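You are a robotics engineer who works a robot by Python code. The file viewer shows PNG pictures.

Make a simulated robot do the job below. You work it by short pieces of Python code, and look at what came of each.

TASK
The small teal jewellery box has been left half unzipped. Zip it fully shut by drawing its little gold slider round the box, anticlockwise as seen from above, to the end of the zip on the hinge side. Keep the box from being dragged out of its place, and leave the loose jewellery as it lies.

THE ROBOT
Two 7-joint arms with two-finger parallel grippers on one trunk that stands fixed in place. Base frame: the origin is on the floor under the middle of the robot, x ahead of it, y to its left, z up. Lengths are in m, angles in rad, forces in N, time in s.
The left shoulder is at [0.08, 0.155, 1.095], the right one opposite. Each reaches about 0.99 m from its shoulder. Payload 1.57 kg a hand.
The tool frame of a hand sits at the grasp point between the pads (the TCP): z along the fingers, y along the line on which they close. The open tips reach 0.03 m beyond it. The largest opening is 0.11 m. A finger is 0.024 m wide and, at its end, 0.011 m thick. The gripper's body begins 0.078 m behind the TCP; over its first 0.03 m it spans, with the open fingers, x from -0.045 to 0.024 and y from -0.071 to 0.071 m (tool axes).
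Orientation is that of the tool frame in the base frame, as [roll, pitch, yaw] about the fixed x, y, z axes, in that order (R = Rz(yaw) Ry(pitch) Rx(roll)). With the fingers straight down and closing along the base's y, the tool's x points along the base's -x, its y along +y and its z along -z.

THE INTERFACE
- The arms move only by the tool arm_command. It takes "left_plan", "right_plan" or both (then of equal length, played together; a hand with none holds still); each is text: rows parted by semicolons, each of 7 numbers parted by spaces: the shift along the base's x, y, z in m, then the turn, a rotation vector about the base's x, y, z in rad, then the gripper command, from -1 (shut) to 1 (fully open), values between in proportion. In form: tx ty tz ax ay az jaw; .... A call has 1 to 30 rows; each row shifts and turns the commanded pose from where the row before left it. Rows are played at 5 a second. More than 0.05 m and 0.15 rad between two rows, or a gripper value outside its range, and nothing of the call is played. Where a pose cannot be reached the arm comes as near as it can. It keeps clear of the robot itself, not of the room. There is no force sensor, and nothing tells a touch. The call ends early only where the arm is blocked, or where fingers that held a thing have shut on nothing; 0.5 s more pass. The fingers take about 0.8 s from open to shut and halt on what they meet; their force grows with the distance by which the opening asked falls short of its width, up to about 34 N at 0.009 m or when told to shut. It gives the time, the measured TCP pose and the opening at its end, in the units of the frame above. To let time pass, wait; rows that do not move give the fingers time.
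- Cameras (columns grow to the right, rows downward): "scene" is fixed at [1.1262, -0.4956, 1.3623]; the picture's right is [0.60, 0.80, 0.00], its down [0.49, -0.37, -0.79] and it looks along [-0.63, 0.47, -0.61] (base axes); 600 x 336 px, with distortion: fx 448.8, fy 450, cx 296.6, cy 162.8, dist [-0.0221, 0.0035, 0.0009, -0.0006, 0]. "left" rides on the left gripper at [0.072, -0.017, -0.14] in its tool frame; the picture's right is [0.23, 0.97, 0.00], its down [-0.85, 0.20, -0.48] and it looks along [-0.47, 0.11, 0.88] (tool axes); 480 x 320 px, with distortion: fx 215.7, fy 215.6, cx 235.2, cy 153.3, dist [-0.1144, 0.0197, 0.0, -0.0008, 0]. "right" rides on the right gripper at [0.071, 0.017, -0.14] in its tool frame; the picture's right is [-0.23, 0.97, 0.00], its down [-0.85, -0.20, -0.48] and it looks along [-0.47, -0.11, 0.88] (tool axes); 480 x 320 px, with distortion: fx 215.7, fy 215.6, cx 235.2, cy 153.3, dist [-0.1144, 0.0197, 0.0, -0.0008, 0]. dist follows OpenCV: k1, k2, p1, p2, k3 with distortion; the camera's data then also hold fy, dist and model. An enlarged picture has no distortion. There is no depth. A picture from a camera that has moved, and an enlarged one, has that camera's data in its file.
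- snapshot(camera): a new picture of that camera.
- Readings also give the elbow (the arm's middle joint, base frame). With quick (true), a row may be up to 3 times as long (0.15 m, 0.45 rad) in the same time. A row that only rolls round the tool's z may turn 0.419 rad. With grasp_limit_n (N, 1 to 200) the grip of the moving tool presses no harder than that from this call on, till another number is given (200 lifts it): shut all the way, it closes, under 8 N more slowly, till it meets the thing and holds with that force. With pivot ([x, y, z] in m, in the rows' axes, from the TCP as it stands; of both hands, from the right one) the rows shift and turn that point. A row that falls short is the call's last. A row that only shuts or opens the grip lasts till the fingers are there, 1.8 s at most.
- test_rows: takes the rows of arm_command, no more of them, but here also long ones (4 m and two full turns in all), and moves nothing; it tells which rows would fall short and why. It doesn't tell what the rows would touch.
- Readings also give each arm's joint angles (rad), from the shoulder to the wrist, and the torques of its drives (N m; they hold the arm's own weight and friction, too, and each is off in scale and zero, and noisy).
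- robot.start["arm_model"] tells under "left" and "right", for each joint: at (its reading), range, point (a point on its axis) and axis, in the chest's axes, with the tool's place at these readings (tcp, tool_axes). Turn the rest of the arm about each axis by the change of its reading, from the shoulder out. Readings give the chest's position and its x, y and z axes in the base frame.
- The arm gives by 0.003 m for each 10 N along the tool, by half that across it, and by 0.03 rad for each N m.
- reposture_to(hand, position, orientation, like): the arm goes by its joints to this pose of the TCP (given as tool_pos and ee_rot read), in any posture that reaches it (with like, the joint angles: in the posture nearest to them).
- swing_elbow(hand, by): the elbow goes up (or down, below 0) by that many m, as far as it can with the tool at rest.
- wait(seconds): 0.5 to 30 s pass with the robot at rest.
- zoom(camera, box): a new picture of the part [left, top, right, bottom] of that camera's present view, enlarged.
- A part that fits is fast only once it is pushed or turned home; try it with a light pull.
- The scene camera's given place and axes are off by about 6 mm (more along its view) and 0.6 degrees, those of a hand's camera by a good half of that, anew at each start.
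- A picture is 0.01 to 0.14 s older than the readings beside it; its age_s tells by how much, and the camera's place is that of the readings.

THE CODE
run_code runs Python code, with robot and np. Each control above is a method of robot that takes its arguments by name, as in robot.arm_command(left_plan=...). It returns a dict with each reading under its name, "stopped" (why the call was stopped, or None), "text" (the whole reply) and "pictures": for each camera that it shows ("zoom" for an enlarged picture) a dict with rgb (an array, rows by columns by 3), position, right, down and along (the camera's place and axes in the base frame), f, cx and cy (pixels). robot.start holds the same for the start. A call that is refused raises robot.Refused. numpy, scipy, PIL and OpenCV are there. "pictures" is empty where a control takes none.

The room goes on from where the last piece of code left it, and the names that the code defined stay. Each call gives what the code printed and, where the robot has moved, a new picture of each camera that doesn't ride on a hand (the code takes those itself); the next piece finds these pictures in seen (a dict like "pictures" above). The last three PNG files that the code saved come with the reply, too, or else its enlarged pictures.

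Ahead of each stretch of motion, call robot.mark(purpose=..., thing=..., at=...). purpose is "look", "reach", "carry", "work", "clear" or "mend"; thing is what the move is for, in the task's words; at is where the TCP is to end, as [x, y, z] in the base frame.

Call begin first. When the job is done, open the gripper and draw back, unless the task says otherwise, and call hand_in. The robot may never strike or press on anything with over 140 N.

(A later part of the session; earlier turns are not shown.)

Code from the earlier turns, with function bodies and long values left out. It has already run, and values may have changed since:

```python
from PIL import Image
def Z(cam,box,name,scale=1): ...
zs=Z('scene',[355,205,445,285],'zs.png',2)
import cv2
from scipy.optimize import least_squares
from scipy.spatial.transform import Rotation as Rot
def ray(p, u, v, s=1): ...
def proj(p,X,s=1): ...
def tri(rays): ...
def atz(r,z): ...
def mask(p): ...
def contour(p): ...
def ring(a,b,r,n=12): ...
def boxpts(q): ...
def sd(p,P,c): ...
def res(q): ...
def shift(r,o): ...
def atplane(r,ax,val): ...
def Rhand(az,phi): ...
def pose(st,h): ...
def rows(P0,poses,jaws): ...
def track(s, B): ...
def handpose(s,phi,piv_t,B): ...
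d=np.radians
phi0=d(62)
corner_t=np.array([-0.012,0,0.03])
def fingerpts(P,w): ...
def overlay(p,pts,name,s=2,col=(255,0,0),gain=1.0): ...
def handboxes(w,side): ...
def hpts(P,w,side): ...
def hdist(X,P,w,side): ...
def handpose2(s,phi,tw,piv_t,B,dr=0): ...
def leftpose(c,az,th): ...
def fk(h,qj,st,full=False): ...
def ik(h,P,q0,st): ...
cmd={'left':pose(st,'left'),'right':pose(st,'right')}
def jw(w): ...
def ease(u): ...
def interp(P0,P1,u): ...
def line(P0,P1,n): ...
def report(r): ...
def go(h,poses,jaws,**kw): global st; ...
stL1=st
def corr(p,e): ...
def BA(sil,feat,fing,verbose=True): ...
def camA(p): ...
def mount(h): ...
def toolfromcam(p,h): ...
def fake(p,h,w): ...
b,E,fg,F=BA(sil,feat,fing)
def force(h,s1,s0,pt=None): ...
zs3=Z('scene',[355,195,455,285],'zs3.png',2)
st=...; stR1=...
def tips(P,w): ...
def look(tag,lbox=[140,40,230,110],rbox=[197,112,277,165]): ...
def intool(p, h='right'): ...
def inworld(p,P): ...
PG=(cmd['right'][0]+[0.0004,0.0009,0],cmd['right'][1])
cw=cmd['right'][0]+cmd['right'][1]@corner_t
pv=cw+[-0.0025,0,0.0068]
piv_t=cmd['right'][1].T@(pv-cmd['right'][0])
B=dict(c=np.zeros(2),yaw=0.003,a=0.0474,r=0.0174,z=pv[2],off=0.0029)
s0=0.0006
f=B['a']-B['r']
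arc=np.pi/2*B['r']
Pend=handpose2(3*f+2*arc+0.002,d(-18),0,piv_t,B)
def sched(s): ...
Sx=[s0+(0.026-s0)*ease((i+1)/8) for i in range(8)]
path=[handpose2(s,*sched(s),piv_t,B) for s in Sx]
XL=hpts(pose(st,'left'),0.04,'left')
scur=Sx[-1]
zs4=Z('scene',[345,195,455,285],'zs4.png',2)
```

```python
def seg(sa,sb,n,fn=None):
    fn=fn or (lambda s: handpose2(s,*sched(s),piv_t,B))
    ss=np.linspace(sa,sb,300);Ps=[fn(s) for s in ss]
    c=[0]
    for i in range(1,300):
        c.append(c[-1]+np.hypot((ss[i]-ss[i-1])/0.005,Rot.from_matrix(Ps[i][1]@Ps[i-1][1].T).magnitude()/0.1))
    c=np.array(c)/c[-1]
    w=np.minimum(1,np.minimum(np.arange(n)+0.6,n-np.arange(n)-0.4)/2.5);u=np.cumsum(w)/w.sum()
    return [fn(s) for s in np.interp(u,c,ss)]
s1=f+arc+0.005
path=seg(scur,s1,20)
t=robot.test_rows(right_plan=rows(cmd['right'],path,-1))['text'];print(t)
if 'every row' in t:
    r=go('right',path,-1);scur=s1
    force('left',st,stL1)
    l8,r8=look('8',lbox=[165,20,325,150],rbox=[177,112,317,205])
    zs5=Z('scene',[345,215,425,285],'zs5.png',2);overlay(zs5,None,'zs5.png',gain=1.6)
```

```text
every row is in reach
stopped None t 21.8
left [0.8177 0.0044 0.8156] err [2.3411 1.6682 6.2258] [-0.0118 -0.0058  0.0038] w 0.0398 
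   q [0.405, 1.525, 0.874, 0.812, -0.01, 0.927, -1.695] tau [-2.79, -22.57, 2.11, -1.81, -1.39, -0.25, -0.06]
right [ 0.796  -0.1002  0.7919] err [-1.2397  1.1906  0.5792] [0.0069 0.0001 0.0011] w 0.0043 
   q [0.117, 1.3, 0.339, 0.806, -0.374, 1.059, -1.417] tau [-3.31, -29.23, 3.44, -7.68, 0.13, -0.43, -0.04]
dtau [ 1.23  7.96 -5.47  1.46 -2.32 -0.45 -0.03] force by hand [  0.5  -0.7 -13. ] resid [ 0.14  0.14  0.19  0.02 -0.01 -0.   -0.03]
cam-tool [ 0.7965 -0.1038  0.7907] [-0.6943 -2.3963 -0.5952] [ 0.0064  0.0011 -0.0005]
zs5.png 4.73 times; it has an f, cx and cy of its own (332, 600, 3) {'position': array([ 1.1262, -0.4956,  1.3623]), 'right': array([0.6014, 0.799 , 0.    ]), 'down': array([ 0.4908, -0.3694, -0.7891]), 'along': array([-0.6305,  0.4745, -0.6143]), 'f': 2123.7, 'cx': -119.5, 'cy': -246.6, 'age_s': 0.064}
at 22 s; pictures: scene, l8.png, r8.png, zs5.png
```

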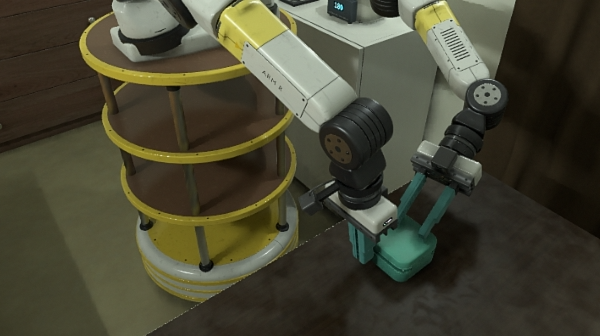

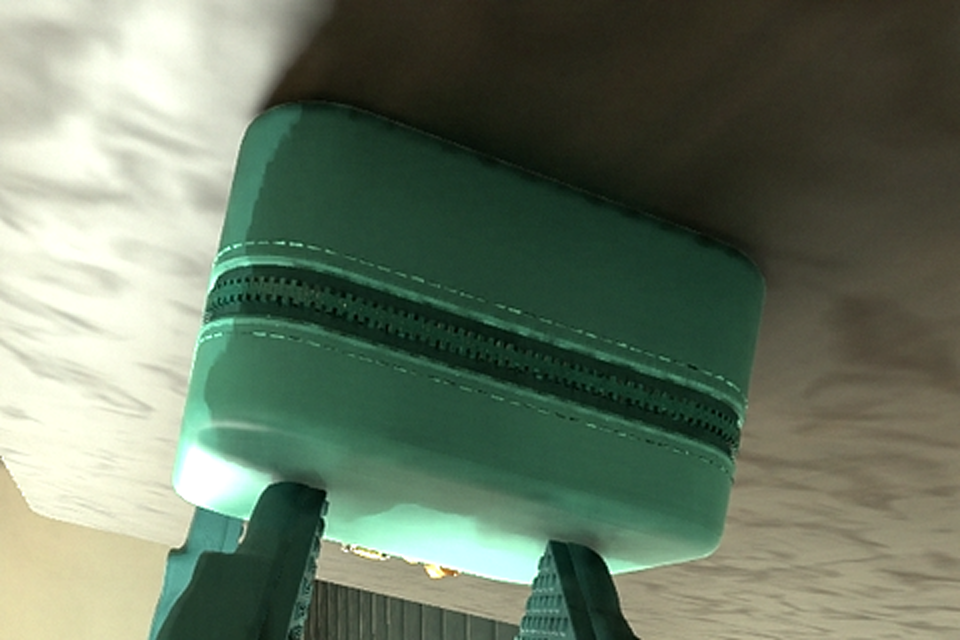

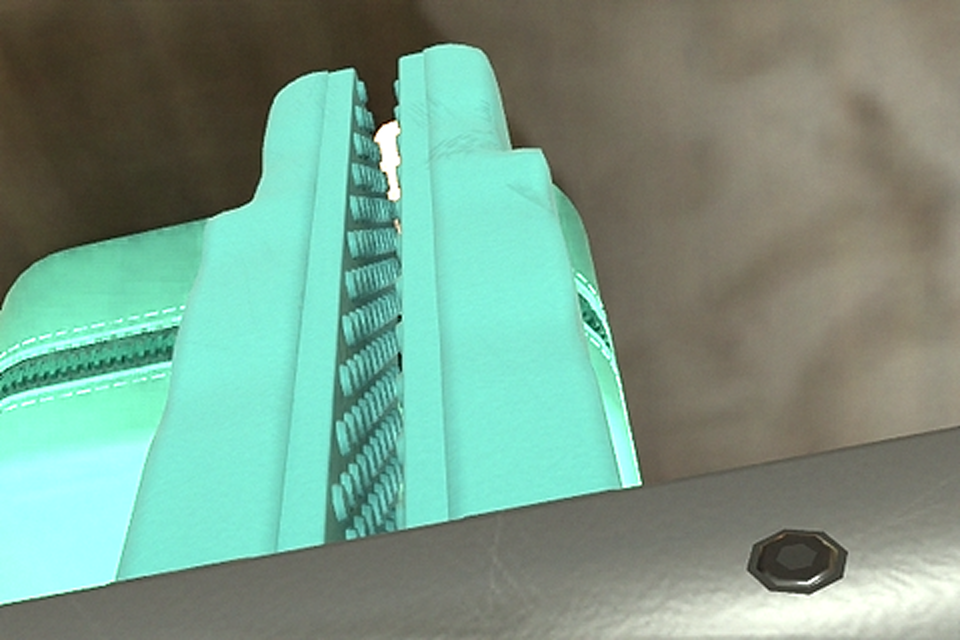

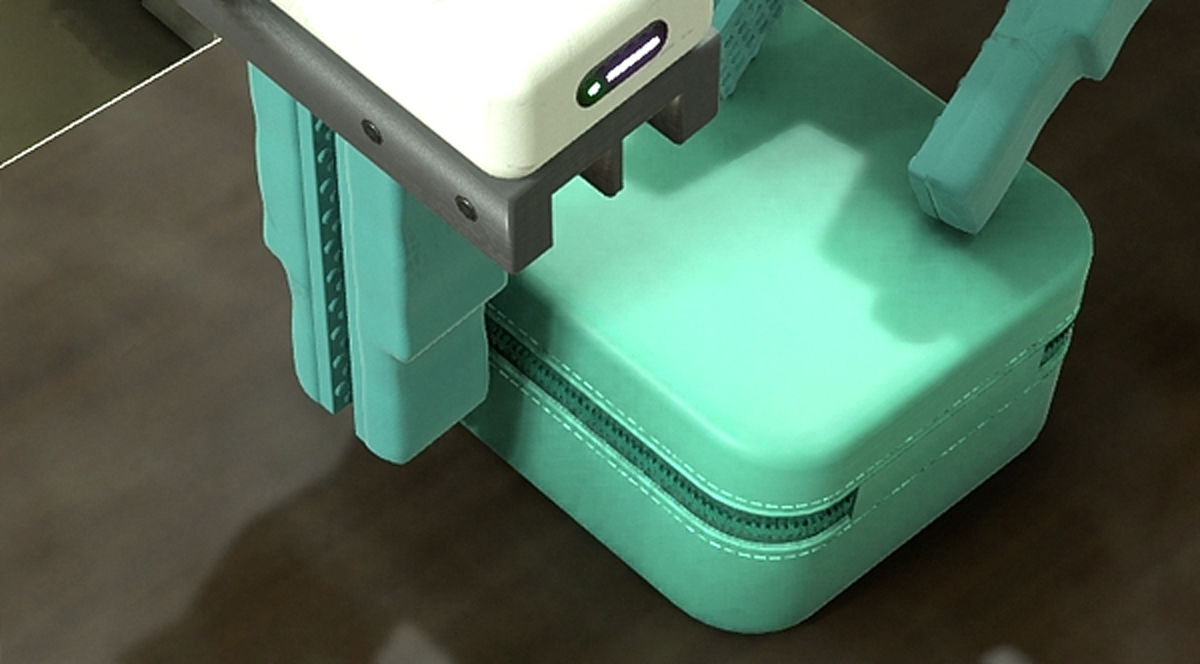

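```python
def allcont(p,th=0.13):
    a=cv2.GaussianBlur(p['rgb'],(3,3),0.6).astype(float)
    m=((a[...,1]-a[...,0])/(a[...,1]+a[...,0]+5)>th).astype(np.uint8)
    m=cv2.morphologyEx(m,cv2.MORPH_CLOSE,np.ones((3,3)))
    cs,_=cv2.findContours(m,cv2.RETR_EXTERNAL,cv2.CHAIN_APPROX_NONE)
    c=np.concatenate([k[:,0] for k in cs if cv2.contourArea(k)>500]).astype(float)
    H,W=m.shape
    return c[(c[:,0]>1)&(c[:,1]>1)&(c[:,0]<W-2)&(c[:,1]<H-2)]
def trackbox(pcs,x0=None,name=None):
    x=b[:3].copy() if x0 is None else np.array(x0)
    C=[allcont(p) for p in pcs]
    for gate in (8,4,2.5):
        P=boxpts(np.r_[x,b[3:]])
        cc=[c[np.abs(sd(p,P,c))<gate] for p,c in zip(pcs,C)]
        s=least_squares(lambda y:np.concatenate([sd(p,boxpts(np.r_[y,b[3:]]),c) for p,c in zip(pcs,cc)]),x,x_scale=0.01,loss='cauchy');x=s.x
    print('box x,y,yaw(deg)',x[:2],round(np.degrees(x[2]),2),'n',[len(c) for c in cc],'rms',round(np.sqrt(np.mean(s.fun**2)),2))
    if name:
        im=overlay(pcs[0],boxpts(np.r_[x,b[3:]])[::3],None)
        for u in cc[0]: cv2.circle(im,tuple(int(v*2) for v in u),1,(255,255,0),-1)
        Image.fromarray(im).save(name)
    return x
sc=lambda p:corr(p,E['scene'])
x_0=trackbox([sc(zs)]);trackbox([sc(zs3)]);trackbox([sc(zs4)]);x_1=trackbox([sc(zs5)],name='t0.png')
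r8w=robot.zoom(camera='right',box=[150,112,290,205])['pictures']['zoom']
trackbox([inworld(r8w,cmd['right'])],x0=np.r_[B['c'],0.003],name='t1.png')
r8z=Z('right',[197,112,277,165],'r8z.png',2)
```

```text
box x,y,yaw(deg) [ 0.8192 -0.0303] 0.12 n [767] rms 0.57
box x,y,yaw(deg) [ 0.8193 -0.0303] -0.03 n [616] rms 0.56
box x,y,yaw(deg) [ 0.8193 -0.0305] 0.03 n [573] rms 0.62
box x,y,yaw(deg) [ 0.8204 -0.0312] 1.28 n [526] rms 0.69
box x,y,yaw(deg) [ 0.8219 -0.0315] 0.95 n [453] rms 0.87
r8z.png 5.95 times; it has an f, cx and cy of its own (320, 480, 3) {'position': array([ 0.778 , -0.1968,  0.9172]), 'right': array([-0.975 ,  0.2215,  0.0203]), 'down': array([0.1874, 0.7683, 0.6121]), 'along': array([ 0.12  ,  0.6005, -0.7905]), 'f': 1283.0, 'cx': 228.8, 'cy': 248.9, 'age_s': 0.041}
at 22 s; pictures: t0.png, t1.png, r8z.png
```

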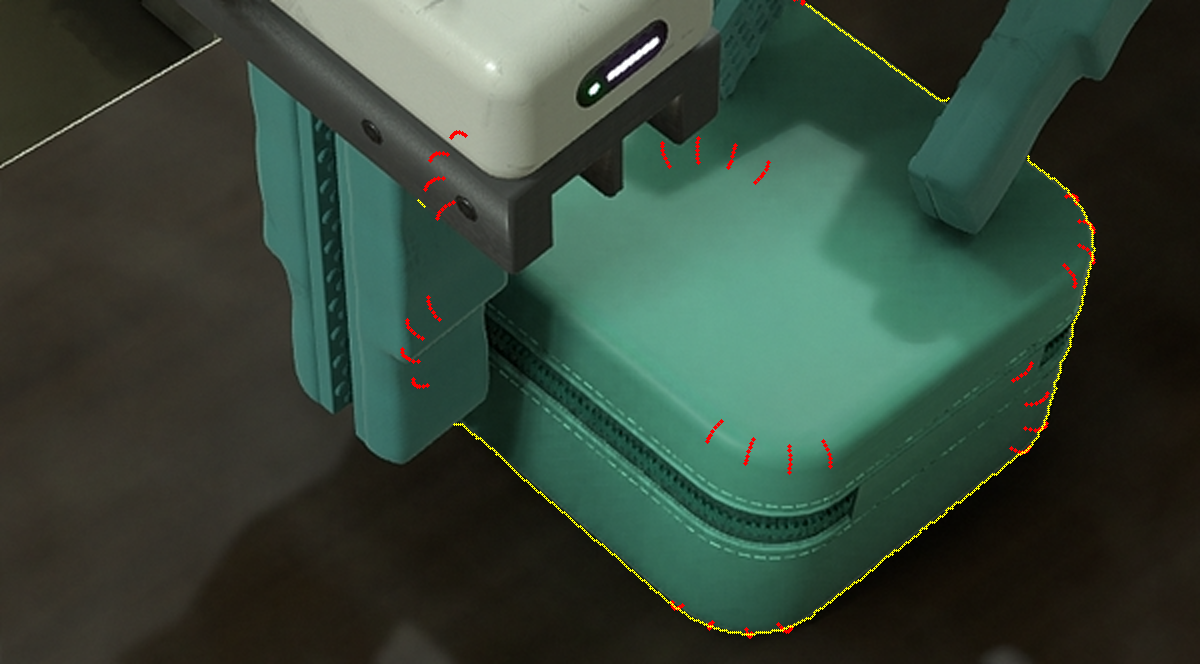

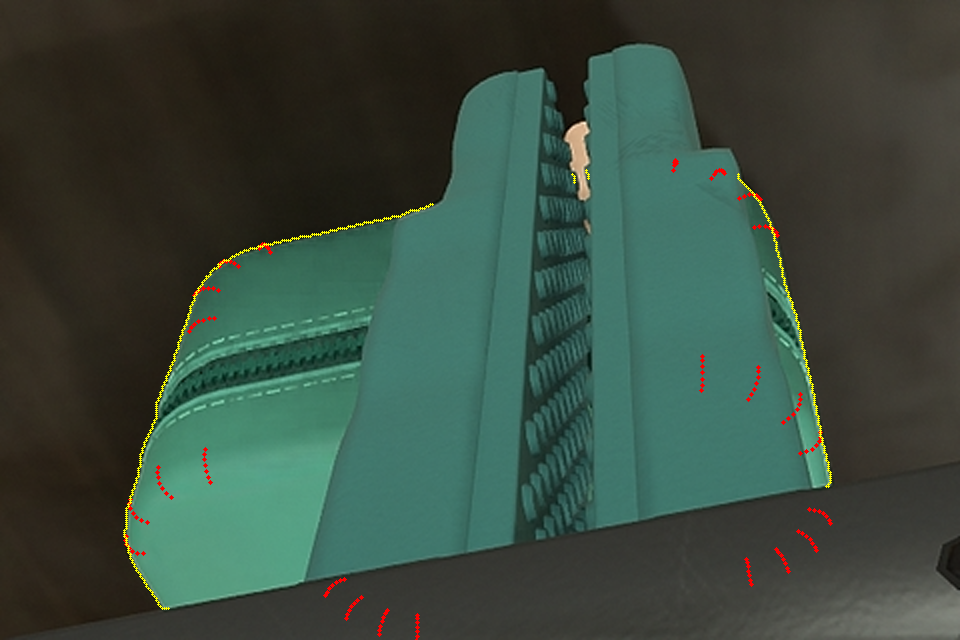

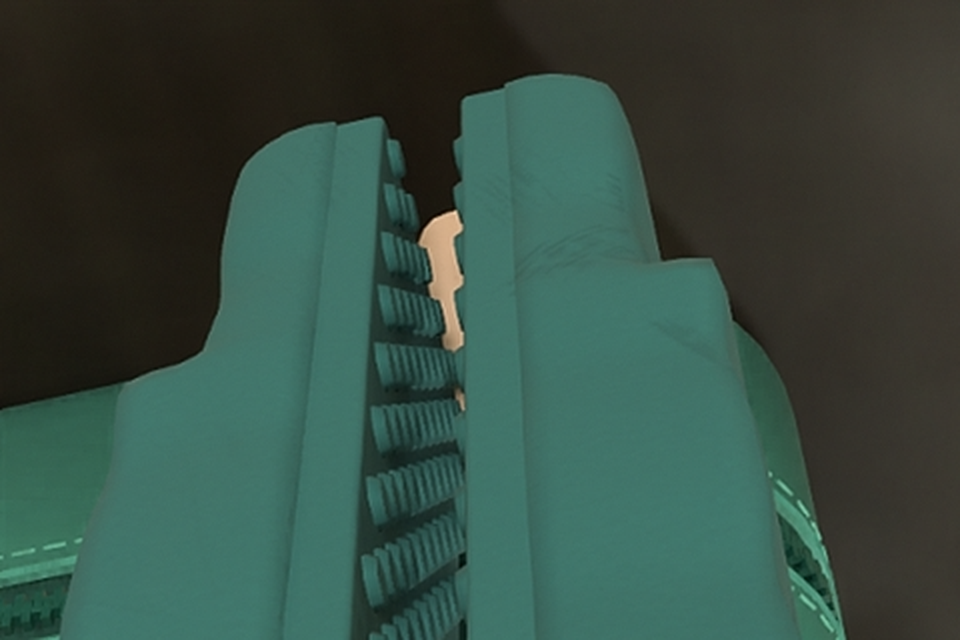

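```python
def blend(path,Pstart_model,k=6):
    dp=cmd['right'][0]-Pstart_model[0];dr=Rot.from_matrix(cmd['right'][1]@Pstart_model[1].T).as_rotvec()
    print('blend',dp*1000,dr)
    return [(p+dp*max(0,1-(i+1)/k),Rot.from_rotvec(dr*max(0,1-(i+1)/k)).as_matrix()@R) for i,(p,R) in enumerate(path)]
B['c']=np.array([0.8227,-0.0301]);B['yaw']=0.019
s2=3*f+arc-0.002
path=blend(seg(scur,s2,14),handpose2(scur,*sched(scur),piv_t,B))
print([float(round(np.linalg.norm(p-0.243*R[:,2]-[0.08,-0.154,1.095]),3)) for p,R in path])
t=robot.test_rows(right_plan=rows(cmd['right'],path,-1))['text'];print(t)
if 'every row' in t:
    r=go('right',path,-1);scur=s2
    force('left',st,stL1)
    zs6=robot.zoom(camera='scene',box=[355,205,445,290])['pictures']['zoom'];x_2=trackbox([sc(zs6)],x0=x_1,name='t0.png')
    r9w=robot.zoom(camera='right',box=[185,112,325,205])['pictures']['zoom']
    trackbox([inworld(r9w,cmd['right'])],x0=np.r_[B['c'],B['yaw']],name='t1.png')
    r9z=Z('right',[197,112,277,165],'r9z.png',2)
    P=toolfromcam(r9z,'right');print('cam-tool',(P[0]-cmd['right'][0])*1000,Rot.from_matrix(P[1]@cmd['right'][1].T).as_rotvec())
```

```text
blend [-1.4366 -0.1129  0.    ] [-0.    -0.    -0.016]
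[0.717, 0.717, 0.718, 0.719, 0.719, 0.72, 0.72, 0.721, 0.721, 0.722, 0.723, 0.723, 0.724, 0.724]
every row is in reach
stopped None t 25.2
left [0.8177 0.0046 0.8156] err [2.3411 1.8682 6.2258] [-0.0118 -0.0058  0.0038] w 0.0398 
   q [0.405, 1.525, 0.874, 0.812, -0.01, 0.927, -1.696] tau [-3.05, -22.86, 2.25, -1.81, -1.36, -0.25, -0.05]
right [ 0.8455 -0.0941  0.7948] err [-1.3035  1.1361  0.1305] [ 0.0044  0.0053 -0.0001] w 0.0042 
   q [-0.024, 1.337, 0.19, 0.717, -0.506, 0.951, -1.279] tau [-3.58, -29.09, 1.51, -8.31, -0.42, -0.42, -0.14]
dtau [ 0.97  7.67 -5.33  1.46 -2.29 -0.45 -0.02] force by hand [  0.6  -0.8 -12.8] resid [-0.02 -0.04  0.21  0.01 -0.03 -0.   -0.02]
box x,y,yaw(deg) [ 0.8208 -0.031 ] 1.62 n [453] rms 0.57
box x,y,yaw(deg) [ 0.8225 -0.0319] 1.89 n [250] rms 0.43
r9z.png 5.95 times; it has an f, cx and cy of its own (320, 480, 3) {'position': array([ 0.8018, -0.1605,  0.9328]), 'right': array([-0.9559,  0.2111, -0.2043]), 'down': array([0.0964, 0.8823, 0.4608]), 'along': array([ 0.2775,  0.4208, -0.8637]), 'f': 1283.0, 'cx': 228.8, 'cy': 248.9, 'age_s': 0.026}
cam-tool [-1.3364 -0.9481  0.4794] [ 0.0058  0.0042 -0.0017]
at 25 s; pictures: scene, t0.png, t1.png, r9z.png
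```

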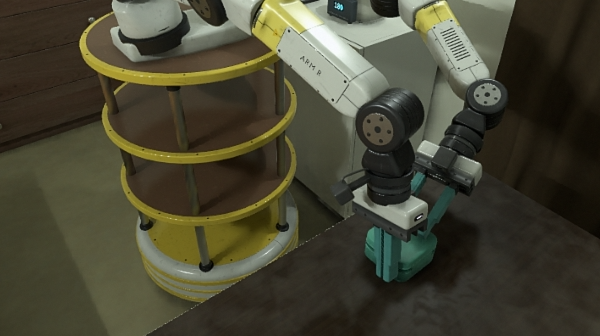

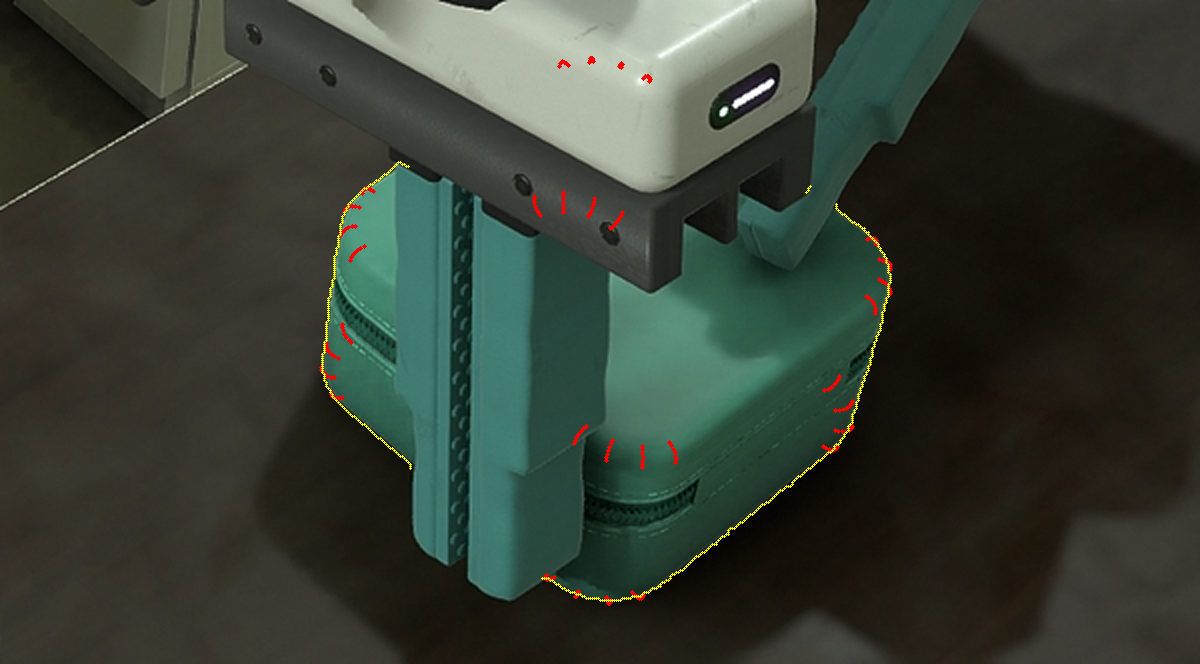

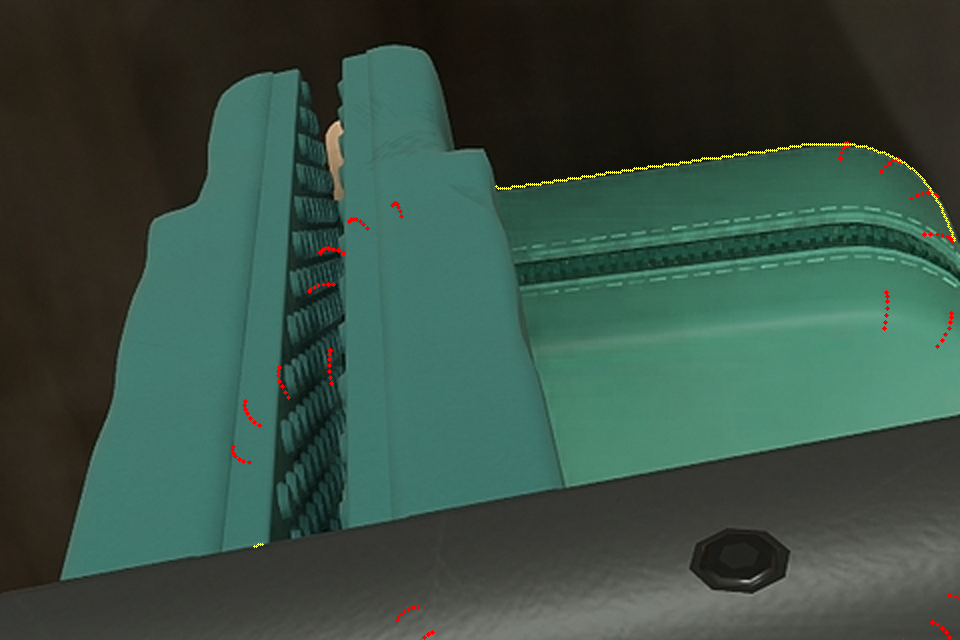

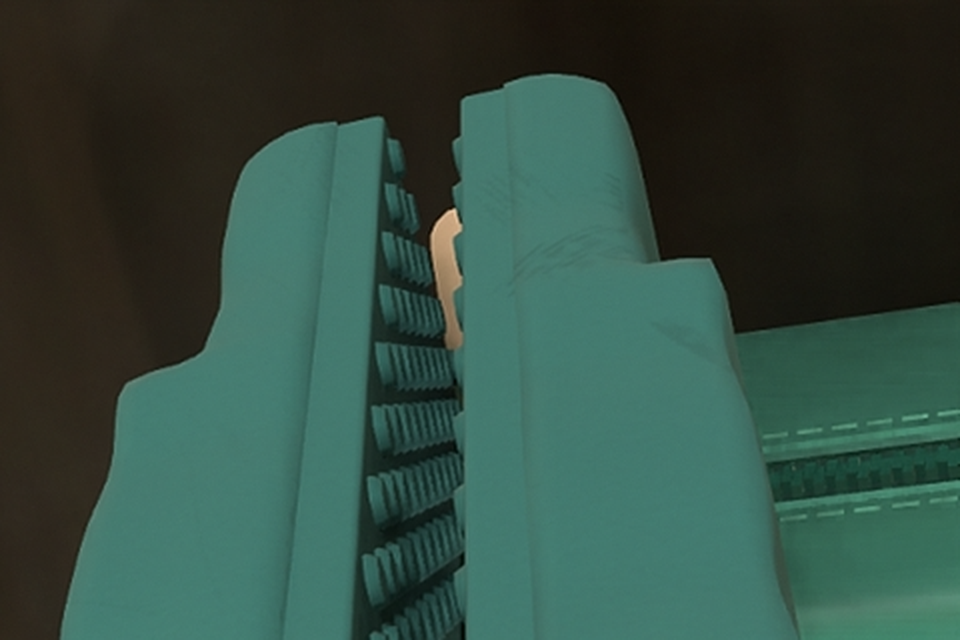

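```python
ph2,tw2=[np.degrees(v) for v in sched(scur)]
sA=3*f+arc;sE=3*f+2*arc
def sched(s):
    ph=np.interp(s,[s2,sA+0.5*arc,sA+0.75*arc],[ph2,-17,-19])
    tw=np.interp(s,[s2,sA+0.25*arc,sA+0.5*arc,sA+0.75*arc,sE-0.002],[tw2,11.5,8.5,3.5,0])
    return d(ph),d(tw)
B['c']=np.array([0.8222,-0.0302]);B['yaw']=0.028
s3=sE-0.002
path=blend(seg(scur,s3,19),handpose2(scur,*sched(scur),piv_t,B))
print([float(round(np.linalg.norm(p-0.243*R[:,2]-[0.08,-0.154,1.095]),3)) for p,R in path])
XL=hpts(pose(st,'left'),0.04,'left')
print([round(float(hdist(XL,P,0.005,'right')),3) for P in path])
t=robot.test_rows(right_plan=rows(cmd['right'],path+[handpose2(sE+0.007,*sched(sE),piv_t,B)],-1))['text'];print(t)
def check(tag):
    global x_2
    force('left',st,stL1)
    z_=robot.zoom(camera='scene',box=[355,205,445,290])['pictures']['zoom'];x_2=trackbox([sc(z_)],x0=x_2)
    overlay(z_,None,f's{tag}.png',gain=1.5)
    a=robot.zoom(camera='left',box=[255,75,345,150])['pictures']['zoom'];overlay(a,None,f'l{tag}.png',gain=1.5)
    c=robot.zoom(camera='right',box=[170,112,310,205])['pictures']['zoom'];overlay(c,None,f'r{tag}.png',gain=1.2)
    P=toolfromcam(c,'right');print('cam-tool',(P[0]-cmd['right'][0])*1000,Rot.from_matrix(P[1]@cmd['right'][1].T).as_rotvec())
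    return z_,a,c
if 'every row' in t:
    r=go('right',path,-1);scur=s3
    v10=check('10')
```

```text
blend [-0.0852 -0.1196  0.    ] [ 0.     0.    -0.009]
[0.725, 0.727, 0.728, 0.728, 0.728, 0.727, 0.728, 0.728, 0.727, 0.726, 0.727, 0.728, 0.729, 0.73, 0.73, 0.731, 0.732, 0.732, 0.732]
[0.052, 0.051, 0.051, 0.051, 0.051, 0.05, 0.048, 0.045, 0.043, 0.04, 0.038, 0.036, 0.033, 0.031, 0.028, 0.026, 0.024, 0.022, 0.022]
every row is in reach
stopped None t 29.4
left [0.8177 0.0047 0.8156] err [2.3411 1.9682 6.2258] [-0.0118 -0.0058  0.0038] w 0.0398 
   q [0.405, 1.525, 0.874, 0.812, -0.01, 0.927, -1.696] tau [-3.23, -21.68, 2.97, -1.41, -1.3, -0.22, -0.15]
right [ 0.8795 -0.0608  0.7974] err [-1.6266  0.99   -0.9394] [-0.0003  0.0027 -0.0022] w 0.0002 
   q [-0.017, 1.408, 0.37, 0.618, -0.73, 0.902, -2.658] tau [-3.97, -28.96, 2.91, -8.28, -0.15, -0.58, -0.12]
dtau [ 0.79  8.85 -4.61  1.86 -2.23 -0.42 -0.12] force by hand [  0.8  -2.  -13.2] resid [ 0.59  0.7   0.78  0.   -0.03  0.   -0.12]
box x,y,yaw(deg) [ 0.8207 -0.031 ] 1.63 n [448] rms 0.55
cam-tool [-0.7991 -0.9521  0.6665] [-0.002   0.0045 -0.001 ]
at 29 s; pictures: scene, s10.png, l10.png, r10.png
```

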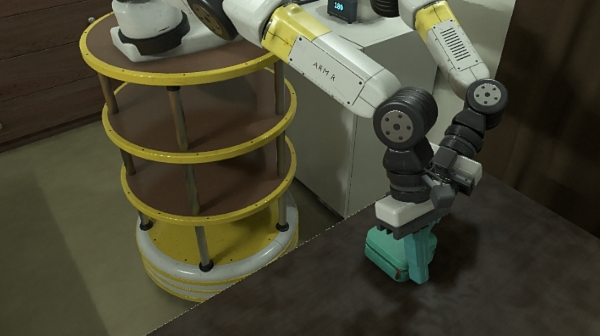

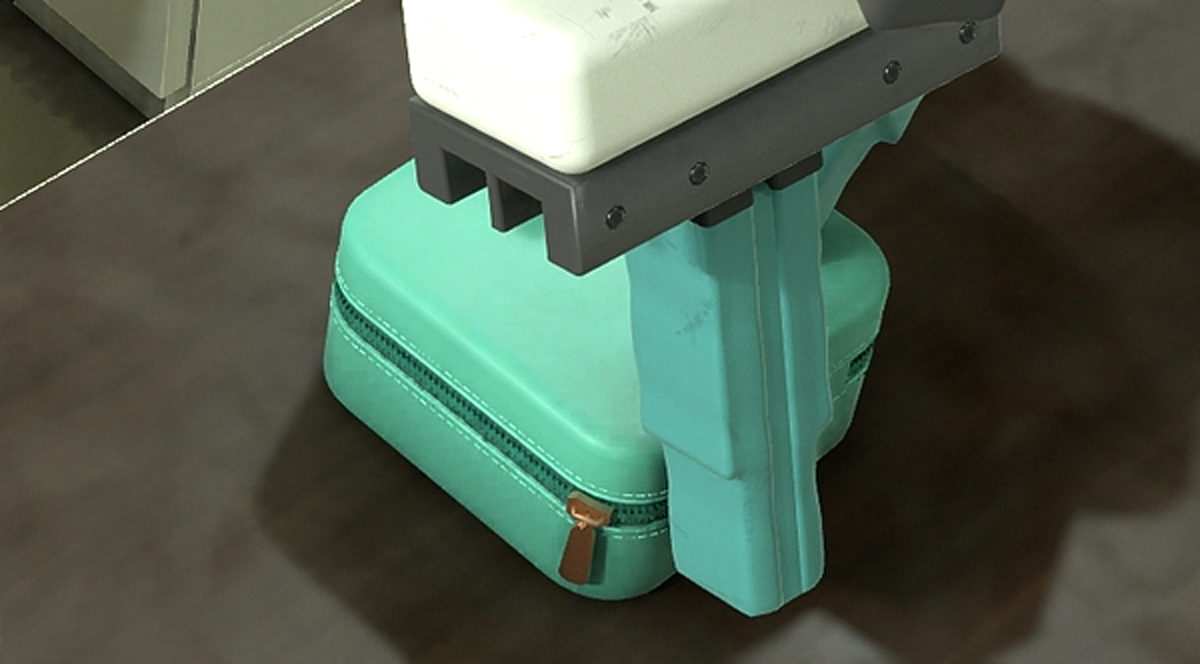

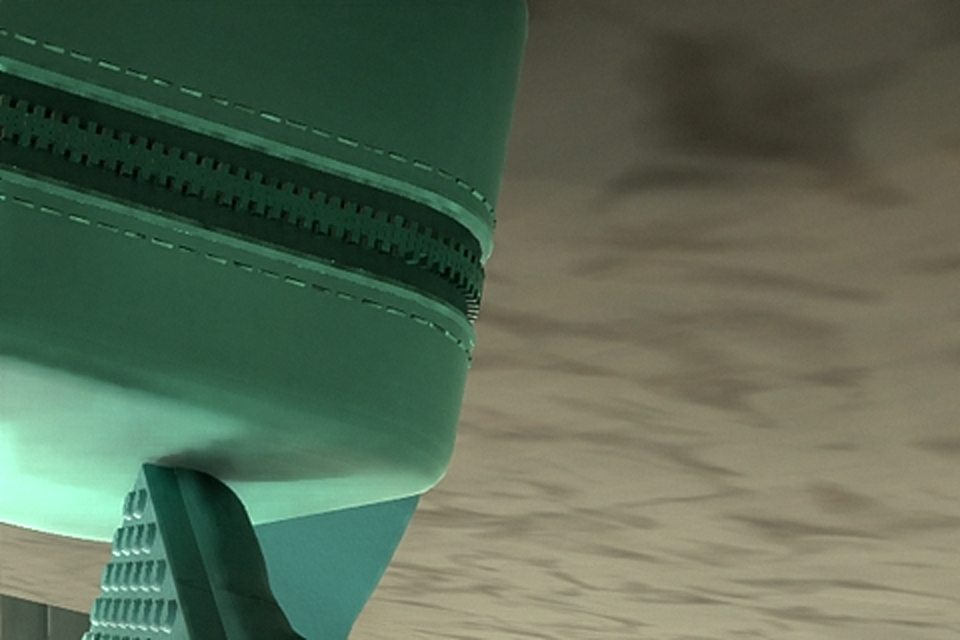

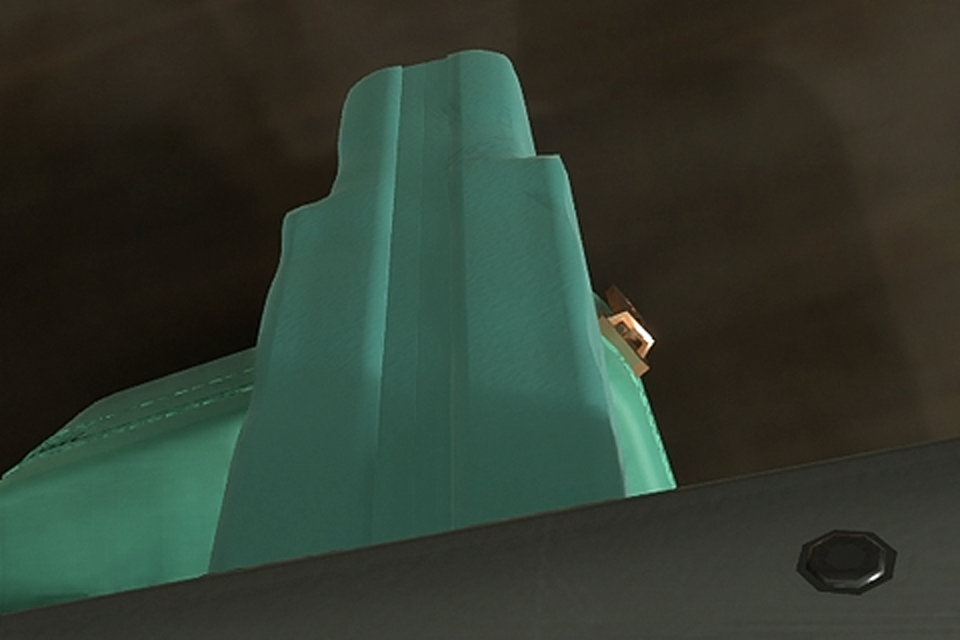

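```python
s11=Z('scene',[380,255,420,285],'s11.png',2);overlay(s11,None,'s11.png',gain=1.8)
r11=Z('right',[240,148,290,182],'r11.png',2);overlay(r11,None,'r11.png',gain=1.5)
x_r=trackbox([inworld(v10[2],cmd['right'])],x0=np.r_[B['c'],B['yaw']],name='t1.png')
print(st['text'])
```

```text
s11.png 10.99 times; it has an f, cx and cy of its own (332, 600, 3) {'position': array([ 1.1262, -0.4956,  1.3623]), 'right': array([0.6014, 0.799 , 0.    ]), 'down': array([ 0.4908, -0.3694, -0.7891]), 'along': array([-0.6305,  0.4745, -0.6143]), 'f': 4933.5, 'cx': -839.9, 'cy': -1011.7, 'age_s': 0.098}
r11.png 9.31 times; it has an f, cx and cy of its own (320, 480, 3) {'position': array([ 0.9015, -0.081 ,  0.9546]), 'right': array([-0.2995, -0.9515, -0.0706]), 'down': array([-0.9424,  0.2834,  0.1774]), 'along': array([-0.1488,  0.1197, -0.9816]), 'f': 2009.0, 'cx': -40.7, 'cy': 49.7, 'age_s': 0.042}
box x,y,yaw(deg) [ 0.8218 -0.0316] 2.15 n [190] rms 0.99
clock: 29.4
left_tool_pos: [0.8177, 0.0047, 0.8156]
left_ee_rot: [3.135, 1.025, 1.761]
left_gripper_width: 0.0398
left_joint angles: [0.405, 1.525, 0.874, 0.812, -0.01, 0.927, -1.696]
left_joint torques: [-3.23, -21.68, 2.97, -1.41, -1.3, -0.22, -0.15]
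left_elbow: [0.4536, 0.2807, 1.0696]
right_tool_pos: [0.8795, -0.0608, 0.7974]
right_ee_rot: [3.141, -0.329, -0.089]
right_gripper_width: 0.0002
right_joint angles: [-0.017, 1.408, 0.37, 0.618, -0.73, 0.902, -2.658]
right_joint torques: [-3.97, -28.96, 2.91, -8.28, -0.15, -0.58, -0.12]
right_elbow: [0.4717, -0.1403, 1.1256]
right joints allow a turn about the tool's z of: [6.109, -0.349]
chest position: [0.0847, -0.0001, 1.095]
chest axes: [[1.0, 0.0, -0.0041], [0.0, 1.0, -0.0004], [0.0041, 0.0004, 1.0]]
at 29 s; pictures: s11.png, r11.png, t1.png
```

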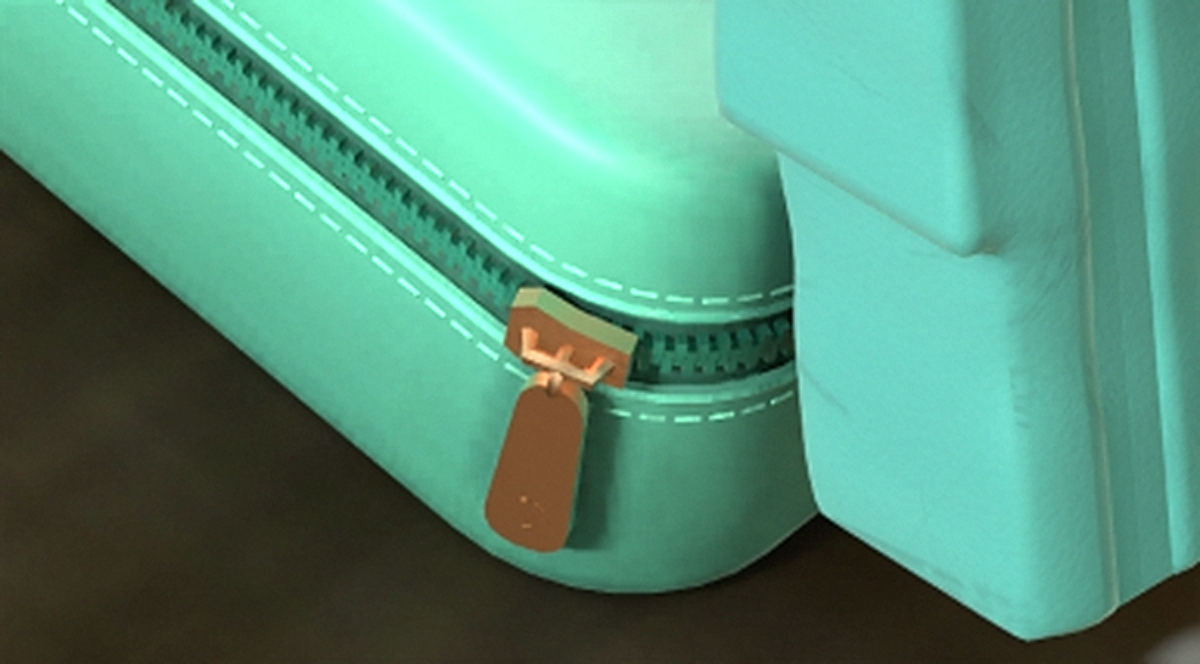

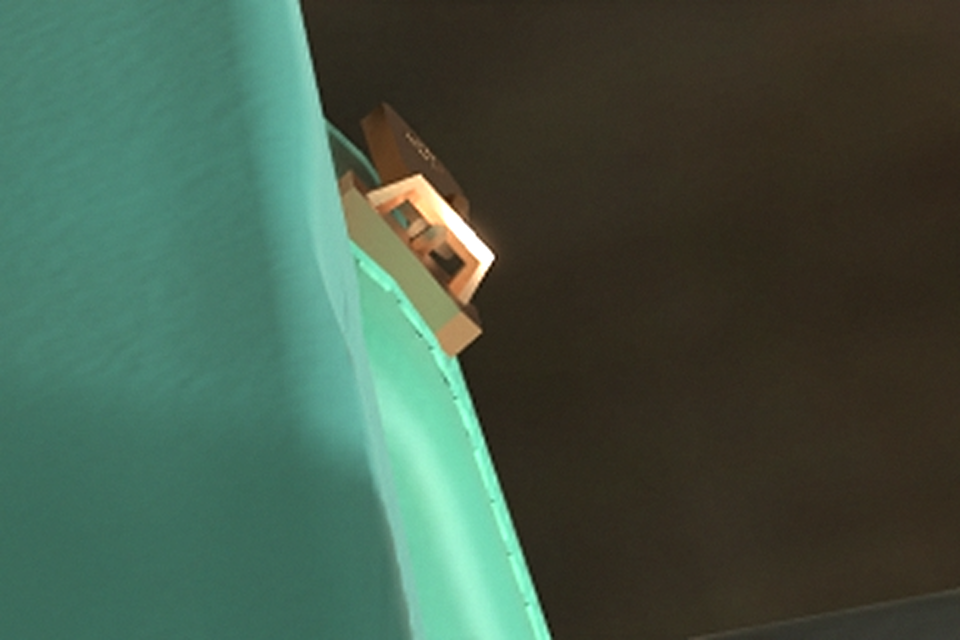

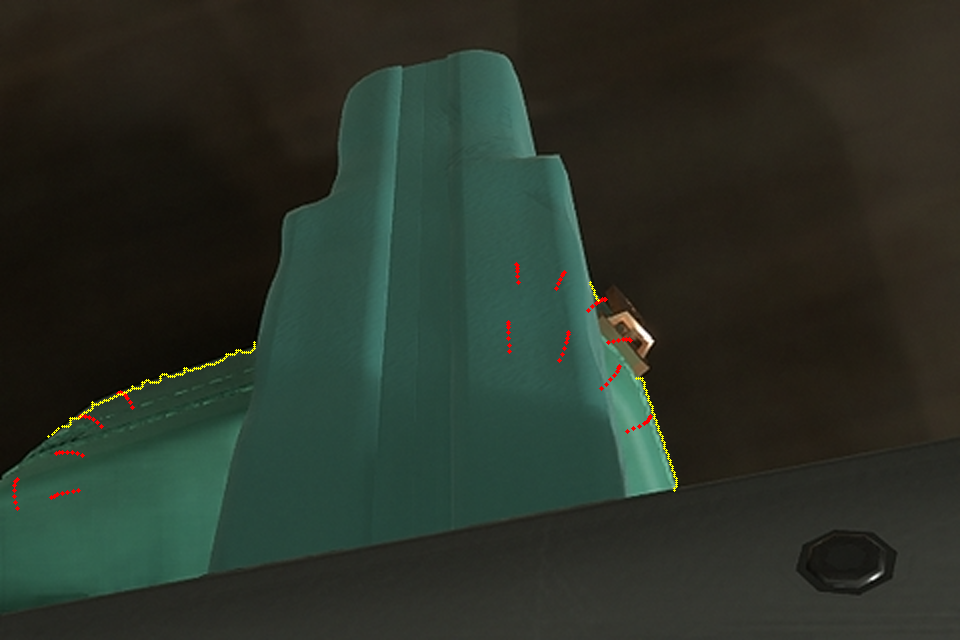

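```python
def inbox(X,x): return Rot.from_euler('z',-x[2]).apply(X-np.r_[x[:2],0])
def polar(X,x):
    Y=inbox(X,x)-[f,-f,0];return 'beta %.1f  off %.2f mm z %.4f'%(np.degrees(np.arctan2(Y[0],-Y[1])),(np.hypot(Y[0],Y[1])-B['r'])*1000,Y[2])
print('scene bridge',polar(atz(ray(sc(s11),558,367,2),0.769),x_2))
rw=inworld(r11,cmd['right'])
print('right bridge',polar(atz(ray(rw,455,216,2),0.7696),x_r),atz(ray(rw,455,216,2),0.7696))
e1,e2=atz(ray(rw,418,174,2),0.7696),atz(ray(rw,495,258,2),0.7696);print('dir',np.degrees(np.arctan2(*(e1-e2)[1::-1])))
print('rear corner',polar(atz(ray(rw,481,333,2),0.771),x_r))
B['c']=np.array([0.8222,-0.0310]);B['yaw']=0.028
vert_t=np.array([-0.012,-0.055,0.03])
def pushpose(s,gap,phi=25,dz=-0.006):
    p,az=track(s,B);n=np.array([np.cos(az),np.sin(az),0])
    bh=np.interp(s,[sA,sE-0.002],[63,83])
    R=Rhand(d(180+bh),d(phi))
    return p+gap*n+[0,0,dz]-R@vert_t,R
def boxdist(X):
    Y=inbox(X,np.r_[B['c'],B['yaw']]);qq=np.abs(Y[:,:2])-f
    dxy=np.linalg.norm(np.maximum(qq,0),axis=1)+np.minimum(qq.max(1),0)-B['r']+0.003;dz=Y[:,2]-0.7895+0.003
    return (np.hypot(np.maximum(dxy,0),np.maximum(dz,0))+np.minimum(np.maximum(dxy,dz),0)-0.003).min()
def fpts(P,w):
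    L=[]
    for bx in handboxes(w,'right')[:4]:
        g=np.meshgrid(*[np.linspace(lo,hi,max(2,int((hi-lo)/0.002)+1)) for lo,hi in bx]);L.append(np.stack([x.ravel() for x in g],1))
    return np.concatenate(L)@P[1].T+P[0]
def audit(path,ws):
    for P,w in zip(path,ws):
        print(P[0],'w %.3f reach %.3f box %.4f (shut %.4f) left %.3f zmin %.3f'%(w,np.linalg.norm(P[0]-0.243*P[1][:,2]-[0.08,-0.154,1.095]),boxdist(fpts(P,w)),boxdist(fpts(P,0)),hdist(XL,P,w,'right'),hpts(P,w,'right')[:,2].min()))
Pin=pushpose(sA-0.005,0.004)
P0=cmd['right']
tip=lambda P:P[0]+0.03*P[1][:,2]
cp=[tip(P0),tip(P0)+[-0.004,0.0,0.05],tip(P0)+[-0.06,-0.05,0.05],tip(Pin)-0.075*Pin[1][:,2]+[0,-0.01,0],tip(Pin)-0.05*Pin[1][:,2],tip(Pin)]
from math import comb
def bez(cp,u):
    n=len(cp)-1;return sum(comb(n,k)*u**k*(1-u)**(n-k)*np.array(c) for k,c in enumerate(cp))
n=26;tpath=[];ws=[]
wr=np.clip(np.minimum(np.arange(n)-1.5,22.5-np.arange(n))/3,0,1);ur=np.cumsum(wr)/wr.sum()
wp=np.clip(np.minimum(np.arange(n)+0.7,n-0.4-np.arange(n))/2.5,0,1);up=np.cumsum(wp)/wp.sum()
for i in range(n):
    R=interp(P0,Pin,ur[i])[1];tpath.append((bez(cp,up[i])-0.03*R[:,2],R));ws.append(float(np.interp(i,[5,12],[0,0.11])))
audit(tpath,ws)
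ppath=[pushpose(s,0.001) for s in np.linspace(sA-0.002,sE+0.003,9)]
print();audit(ppath,[0.11]*9)
print(robot.test_rows(right_plan=rows(cmd['right'],tpath+ppath[2::2],[jw(w) for w in ws]+[1]*4))['text'])
```

```text
scene bridge beta 21.1  off 2.98 mm z 0.7690
right bridge beta 20.7  off 3.70 mm z 0.7696 [ 0.8611 -0.0799  0.7696]
dir 25.509164970805465
rear corner beta 6.0  off 1.85 mm z 0.7710
[ 0.8808 -0.0619  0.8012] w 0.000 reach 0.732 box 0.0025 (shut 0.0025) left 0.025 zmin 0.769
[ 0.8795 -0.0625  0.8076] w 0.000 reach 0.730 box 0.0034 (shut 0.0034) left 0.026 zmin 0.775
[ 0.8764 -0.0646  0.8159] w 0.000 reach 0.727 box 0.0033 (shut 0.0033) left 0.028 zmin 0.784
[ 0.8722 -0.0678  0.8228] w 0.000 reach 0.725 box 0.0025 (shut 0.0025) left 0.030 zmin 0.790
[ 0.8672 -0.0717  0.8287] w 0.000 reach 0.723 box 0.0070 (shut 0.0070) left 0.035 zmin 0.796
[ 0.8614 -0.076   0.8336] w 0.000 reach 0.722 box 0.0119 (shut 0.0119) left 0.040 zmin 0.801
[ 0.8549 -0.0804  0.8375] w 0.016 reach 0.720 box 0.0166 (shut 0.0162) left 0.037 zmin 0.804
[ 0.8479 -0.0847  0.8406] w 0.031 reach 0.717 box 0.0222 (shut 0.0199) left 0.034 zmin 0.805
[ 0.8407 -0.0887  0.8429] w 0.047 reach 0.714 box 0.0267 (shut 0.0230) left 0.033 zmin 0.806
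[ 0.8334 -0.0924  0.8445] w 0.063 reach 0.710 box 0.0306 (shut 0.0254) left 0.034 zmin 0.806
[ 0.8262 -0.0955  0.8454] w 0.079 reach 0.706 box 0.0340 (shut 0.0271) left 0.036 zmin 0.806
[ 0.8192 -0.098   0.8457] w 0.094 reach 0.701 box 0.0364 (shut 0.0281) left 0.039 zmin 0.804
[ 0.8127 -0.0998  0.8453] w 0.110 reach 0.697 box 0.0378 (shut 0.0280) left 0.044 zmin 0.802
[ 0.8066 -0.101   0.8442] w 0.110 reach 0.692 box 0.0368 (shut 0.0272) left 0.048 zmin 0.800
[ 0.8011 -0.1015  0.8425] w 0.110 reach 0.687 box 0.0353 (shut 0.0257) left 0.053 zmin 0.799
[ 0.7964 -0.1014  0.84  ] w 0.110 reach 0.683 box 0.0333 (shut 0.0237) left 0.056 zmin 0.797
[ 0.7924 -0.1006  0.8369] w 0.110 reach 0.678 box 0.0307 (shut 0.0212) left 0.059 zmin 0.795
[ 0.7892 -0.0992  0.833 ] w 0.110 reach 0.674 box 0.0273 (shut 0.0177) left 0.062 zmin 0.793
[ 0.7868 -0.0973  0.8283] w 0.110 reach 0.670 box 0.0237 (shut 0.0133) left 0.064 zmin 0.790
[ 0.7853 -0.095   0.8229] w 0.110 reach 0.666 box 0.0202 (shut 0.0078) left 0.059 zmin 0.787
[ 0.7845 -0.0921  0.8167] w 0.110 reach 0.663 box 0.0170 (shut 0.0013) left 0.054 zmin 0.783
[ 0.7847 -0.0888  0.8098] w 0.110 reach 0.662 box 0.0142 (shut -0.0054) left 0.051 zmin 0.777
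[ 0.7857 -0.0851  0.8022] w 0.110 reach 0.663 box 0.0113 (shut -0.0114) left 0.049 zmin 0.770
[ 0.7872 -0.0812  0.7938] w 0.110 reach 0.666 box 0.0074 (shut -0.0184) left 0.048 zmin 0.762
[ 0.7885 -0.0786  0.788 ] w 0.110 reach 0.668 box 0.0049 (shut -0.0217) left 0.048 zmin 0.756
[ 0.7889 -0.0777  0.7857] w 0.110 reach 0.668 box 0.0040 (shut -0.0223) left 0.048 zmin 0.753

[ 0.7918 -0.0746  0.7857] w 0.110 reach 0.671 box 0.0010 (shut -0.0253) left 0.045 zmin 0.753
[ 0.7959 -0.0761  0.7857] w 0.110 reach 0.678 box 0.0010 (shut -0.0259) left 0.043 zmin 0.753
[ 0.8    -0.0783  0.7857] w 0.110 reach 0.687 box 0.0010 (shut -0.0253) left 0.043 zmin 0.753
[ 0.8039 -0.0796  0.7857] w 0.110 reach 0.697 box 0.0010 (shut -0.0253) left 0.044 zmin 0.753
[ 0.8074 -0.0801  0.7857] w 0.110 reach 0.706 box 0.0010 (shut -0.0245) left 0.044 zmin 0.753
[ 0.8104 -0.0799  0.7857] w 0.110 reach 0.714 box 0.0010 (shut -0.0244) left 0.045 zmin 0.753
[ 0.8127 -0.0792  0.7857] w 0.110 reach 0.722 box 0.0010 (shut -0.0247) left 0.045 zmin 0.753
[ 0.814  -0.0774  0.7857] w 0.110 reach 0.727 box 0.0009 (shut -0.0259) left 0.045 zmin 0.753
[ 0.8139 -0.0733  0.7857] w 0.110 reach 0.727 box 0.0003 (shut -0.0267) left 0.043 zmin 0.753
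every row is in reach
at 29 s; pictures: scene
```

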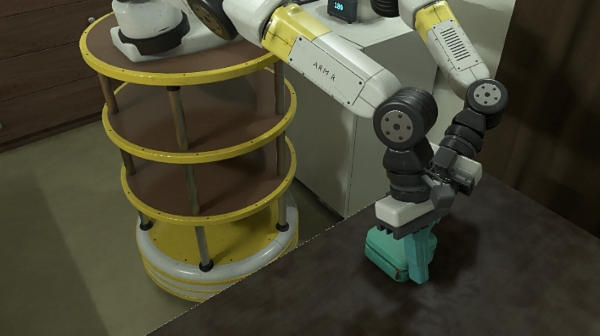

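```python
cp=[tip(P0),tip(P0)+[0.008,-0.002,0.055],tip(P0)+[-0.06,-0.05,0.05],tip(Pin)-0.07*Pin[1][:,2]+[0,-0.01,0],tip(Pin)-0.05*Pin[1][:,2],tip(Pin)]
tpath=[];ws=[]
for i in range(n):
    R=interp(P0,Pin,ur[i])[1];tpath.append((bez(cp,up[i])-0.03*R[:,2],R));ws.append(float(np.interp(i,[4,11],[0,0.11])))
audit(tpath[:12],ws[:12])
t=robot.test_rows(right_plan=rows(cmd['right'],tpath,[jw(w) for w in ws]))['text'];print(t)
if 'every row' in t:
    robot.mark(purpose='mend',thing='gold slider, after its tab slipped out of the fingers',at=[float(x) for x in Pin[0]])
    r=go('right',tpath,[jw(w) for w in ws]);stR5=st
    force('left',st,stL1)
    s12=robot.zoom(camera='scene',box=[345,205,445,290])['pictures']['zoom'];x_2=trackbox([sc(s12)],x0=x_2);overlay(s12,None,'s12.png',gain=1.5)
    r12=robot.zoom(camera='right',box=[135,90,335,223])['pictures']['zoom']
    x_r=trackbox([inworld(r12,cmd['right'])],x0=np.r_[B['c'],B['yaw']],name='t1.png')
    r12z=robot.zoom(camera='right',box=[135,130,205,185])['pictures']['zoom'];overlay(r12z,None,'r12z.png',gain=1.5)
    P=toolfromcam(r12,'right');print('cam-tool',(P[0]-cmd['right'][0])*1000,Rot.from_matrix(P[1]@cmd['right'][1].T).as_rotvec())
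```

```text
[ 0.8815 -0.062   0.8015] w 0.000 reach 0.732 box 0.0033 (shut 0.0033) left 0.025 zmin 0.769
[ 0.8816 -0.0629  0.8085] w 0.000 reach 0.732 box 0.0056 (shut 0.0056) left 0.027 zmin 0.776
[ 0.8799 -0.0652  0.8173] w 0.000 reach 0.730 box 0.0071 (shut 0.0071) left 0.030 zmin 0.785
[ 0.8766 -0.0685  0.8246] w 0.000 reach 0.729 box 0.0070 (shut 0.0070) left 0.033 zmin 0.792
[ 0.872  -0.0724  0.8306] w 0.000 reach 0.728 box 0.0098 (shut 0.0098) left 0.037 zmin 0.798
[ 0.8663 -0.0767  0.8354] w 0.016 reach 0.727 box 0.0146 (shut 0.0140) left 0.037 zmin 0.802
[ 0.8597 -0.081   0.8391] w 0.031 reach 0.725 box 0.0199 (shut 0.0179) left 0.033 zmin 0.804
[ 0.8525 -0.0852  0.8419] w 0.047 reach 0.722 box 0.0247 (shut 0.0213) left 0.031 zmin 0.805
[ 0.8448 -0.0891  0.8438] w 0.063 reach 0.718 box 0.0289 (shut 0.0240) left 0.031 zmin 0.806
[ 0.837  -0.0925  0.845 ] w 0.079 reach 0.714 box 0.0326 (shut 0.0260) left 0.033 zmin 0.805
[ 0.8293 -0.0955  0.8455] w 0.094 reach 0.709 box 0.0357 (shut 0.0272) left 0.036 zmin 0.804
[ 0.8219 -0.0978  0.8454] w 0.110 reach 0.704 box 0.0379 (shut 0.0277) left 0.040 zmin 0.802
every row is in reach
stopped None t 35.1
left [0.8174 0.0048 0.8162] err [2.0411 2.0682 6.8258] [-0.0118 -0.0058  0.0038] w 0.0398 
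   q [0.405, 1.525, 0.874, 0.812, -0.01, 0.927, -1.696] tau [-3.3, -22.21, 2.0, -1.68, -1.32, -0.25, -0.16]
right [ 0.7873 -0.0782  0.7858] err [-1.6305 -0.5026  0.0822] [0.0034 0.0009 0.0021] w 0.1102 
   q [0.213, 1.183, 0.332, 1.15, -0.084, 0.653, -1.166] tau [-3.61, -27.48, 4.18, -6.63, 0.29, -0.5, -0.06]
dtau [ 0.72  8.32 -5.58  1.59 -2.25 -0.45 -0.13] force by hand [  0.7  -1.4 -13.2] resid [ 0.12  0.25 -0.02 -0.08  0.02  0.   -0.13]
box x,y,yaw(deg) [ 0.8208 -0.031 ] 1.8 n [462] rms 0.64
box x,y,yaw(deg) [ 0.8228 -0.0305] 2.1 n [437] rms 0.78
cam-tool [-0.7497 -2.2521  0.3411] [ 0.0052  0.0002 -0.0004]
at 35 s; pictures: scene, s12.png, t1.png, r12z.png
```

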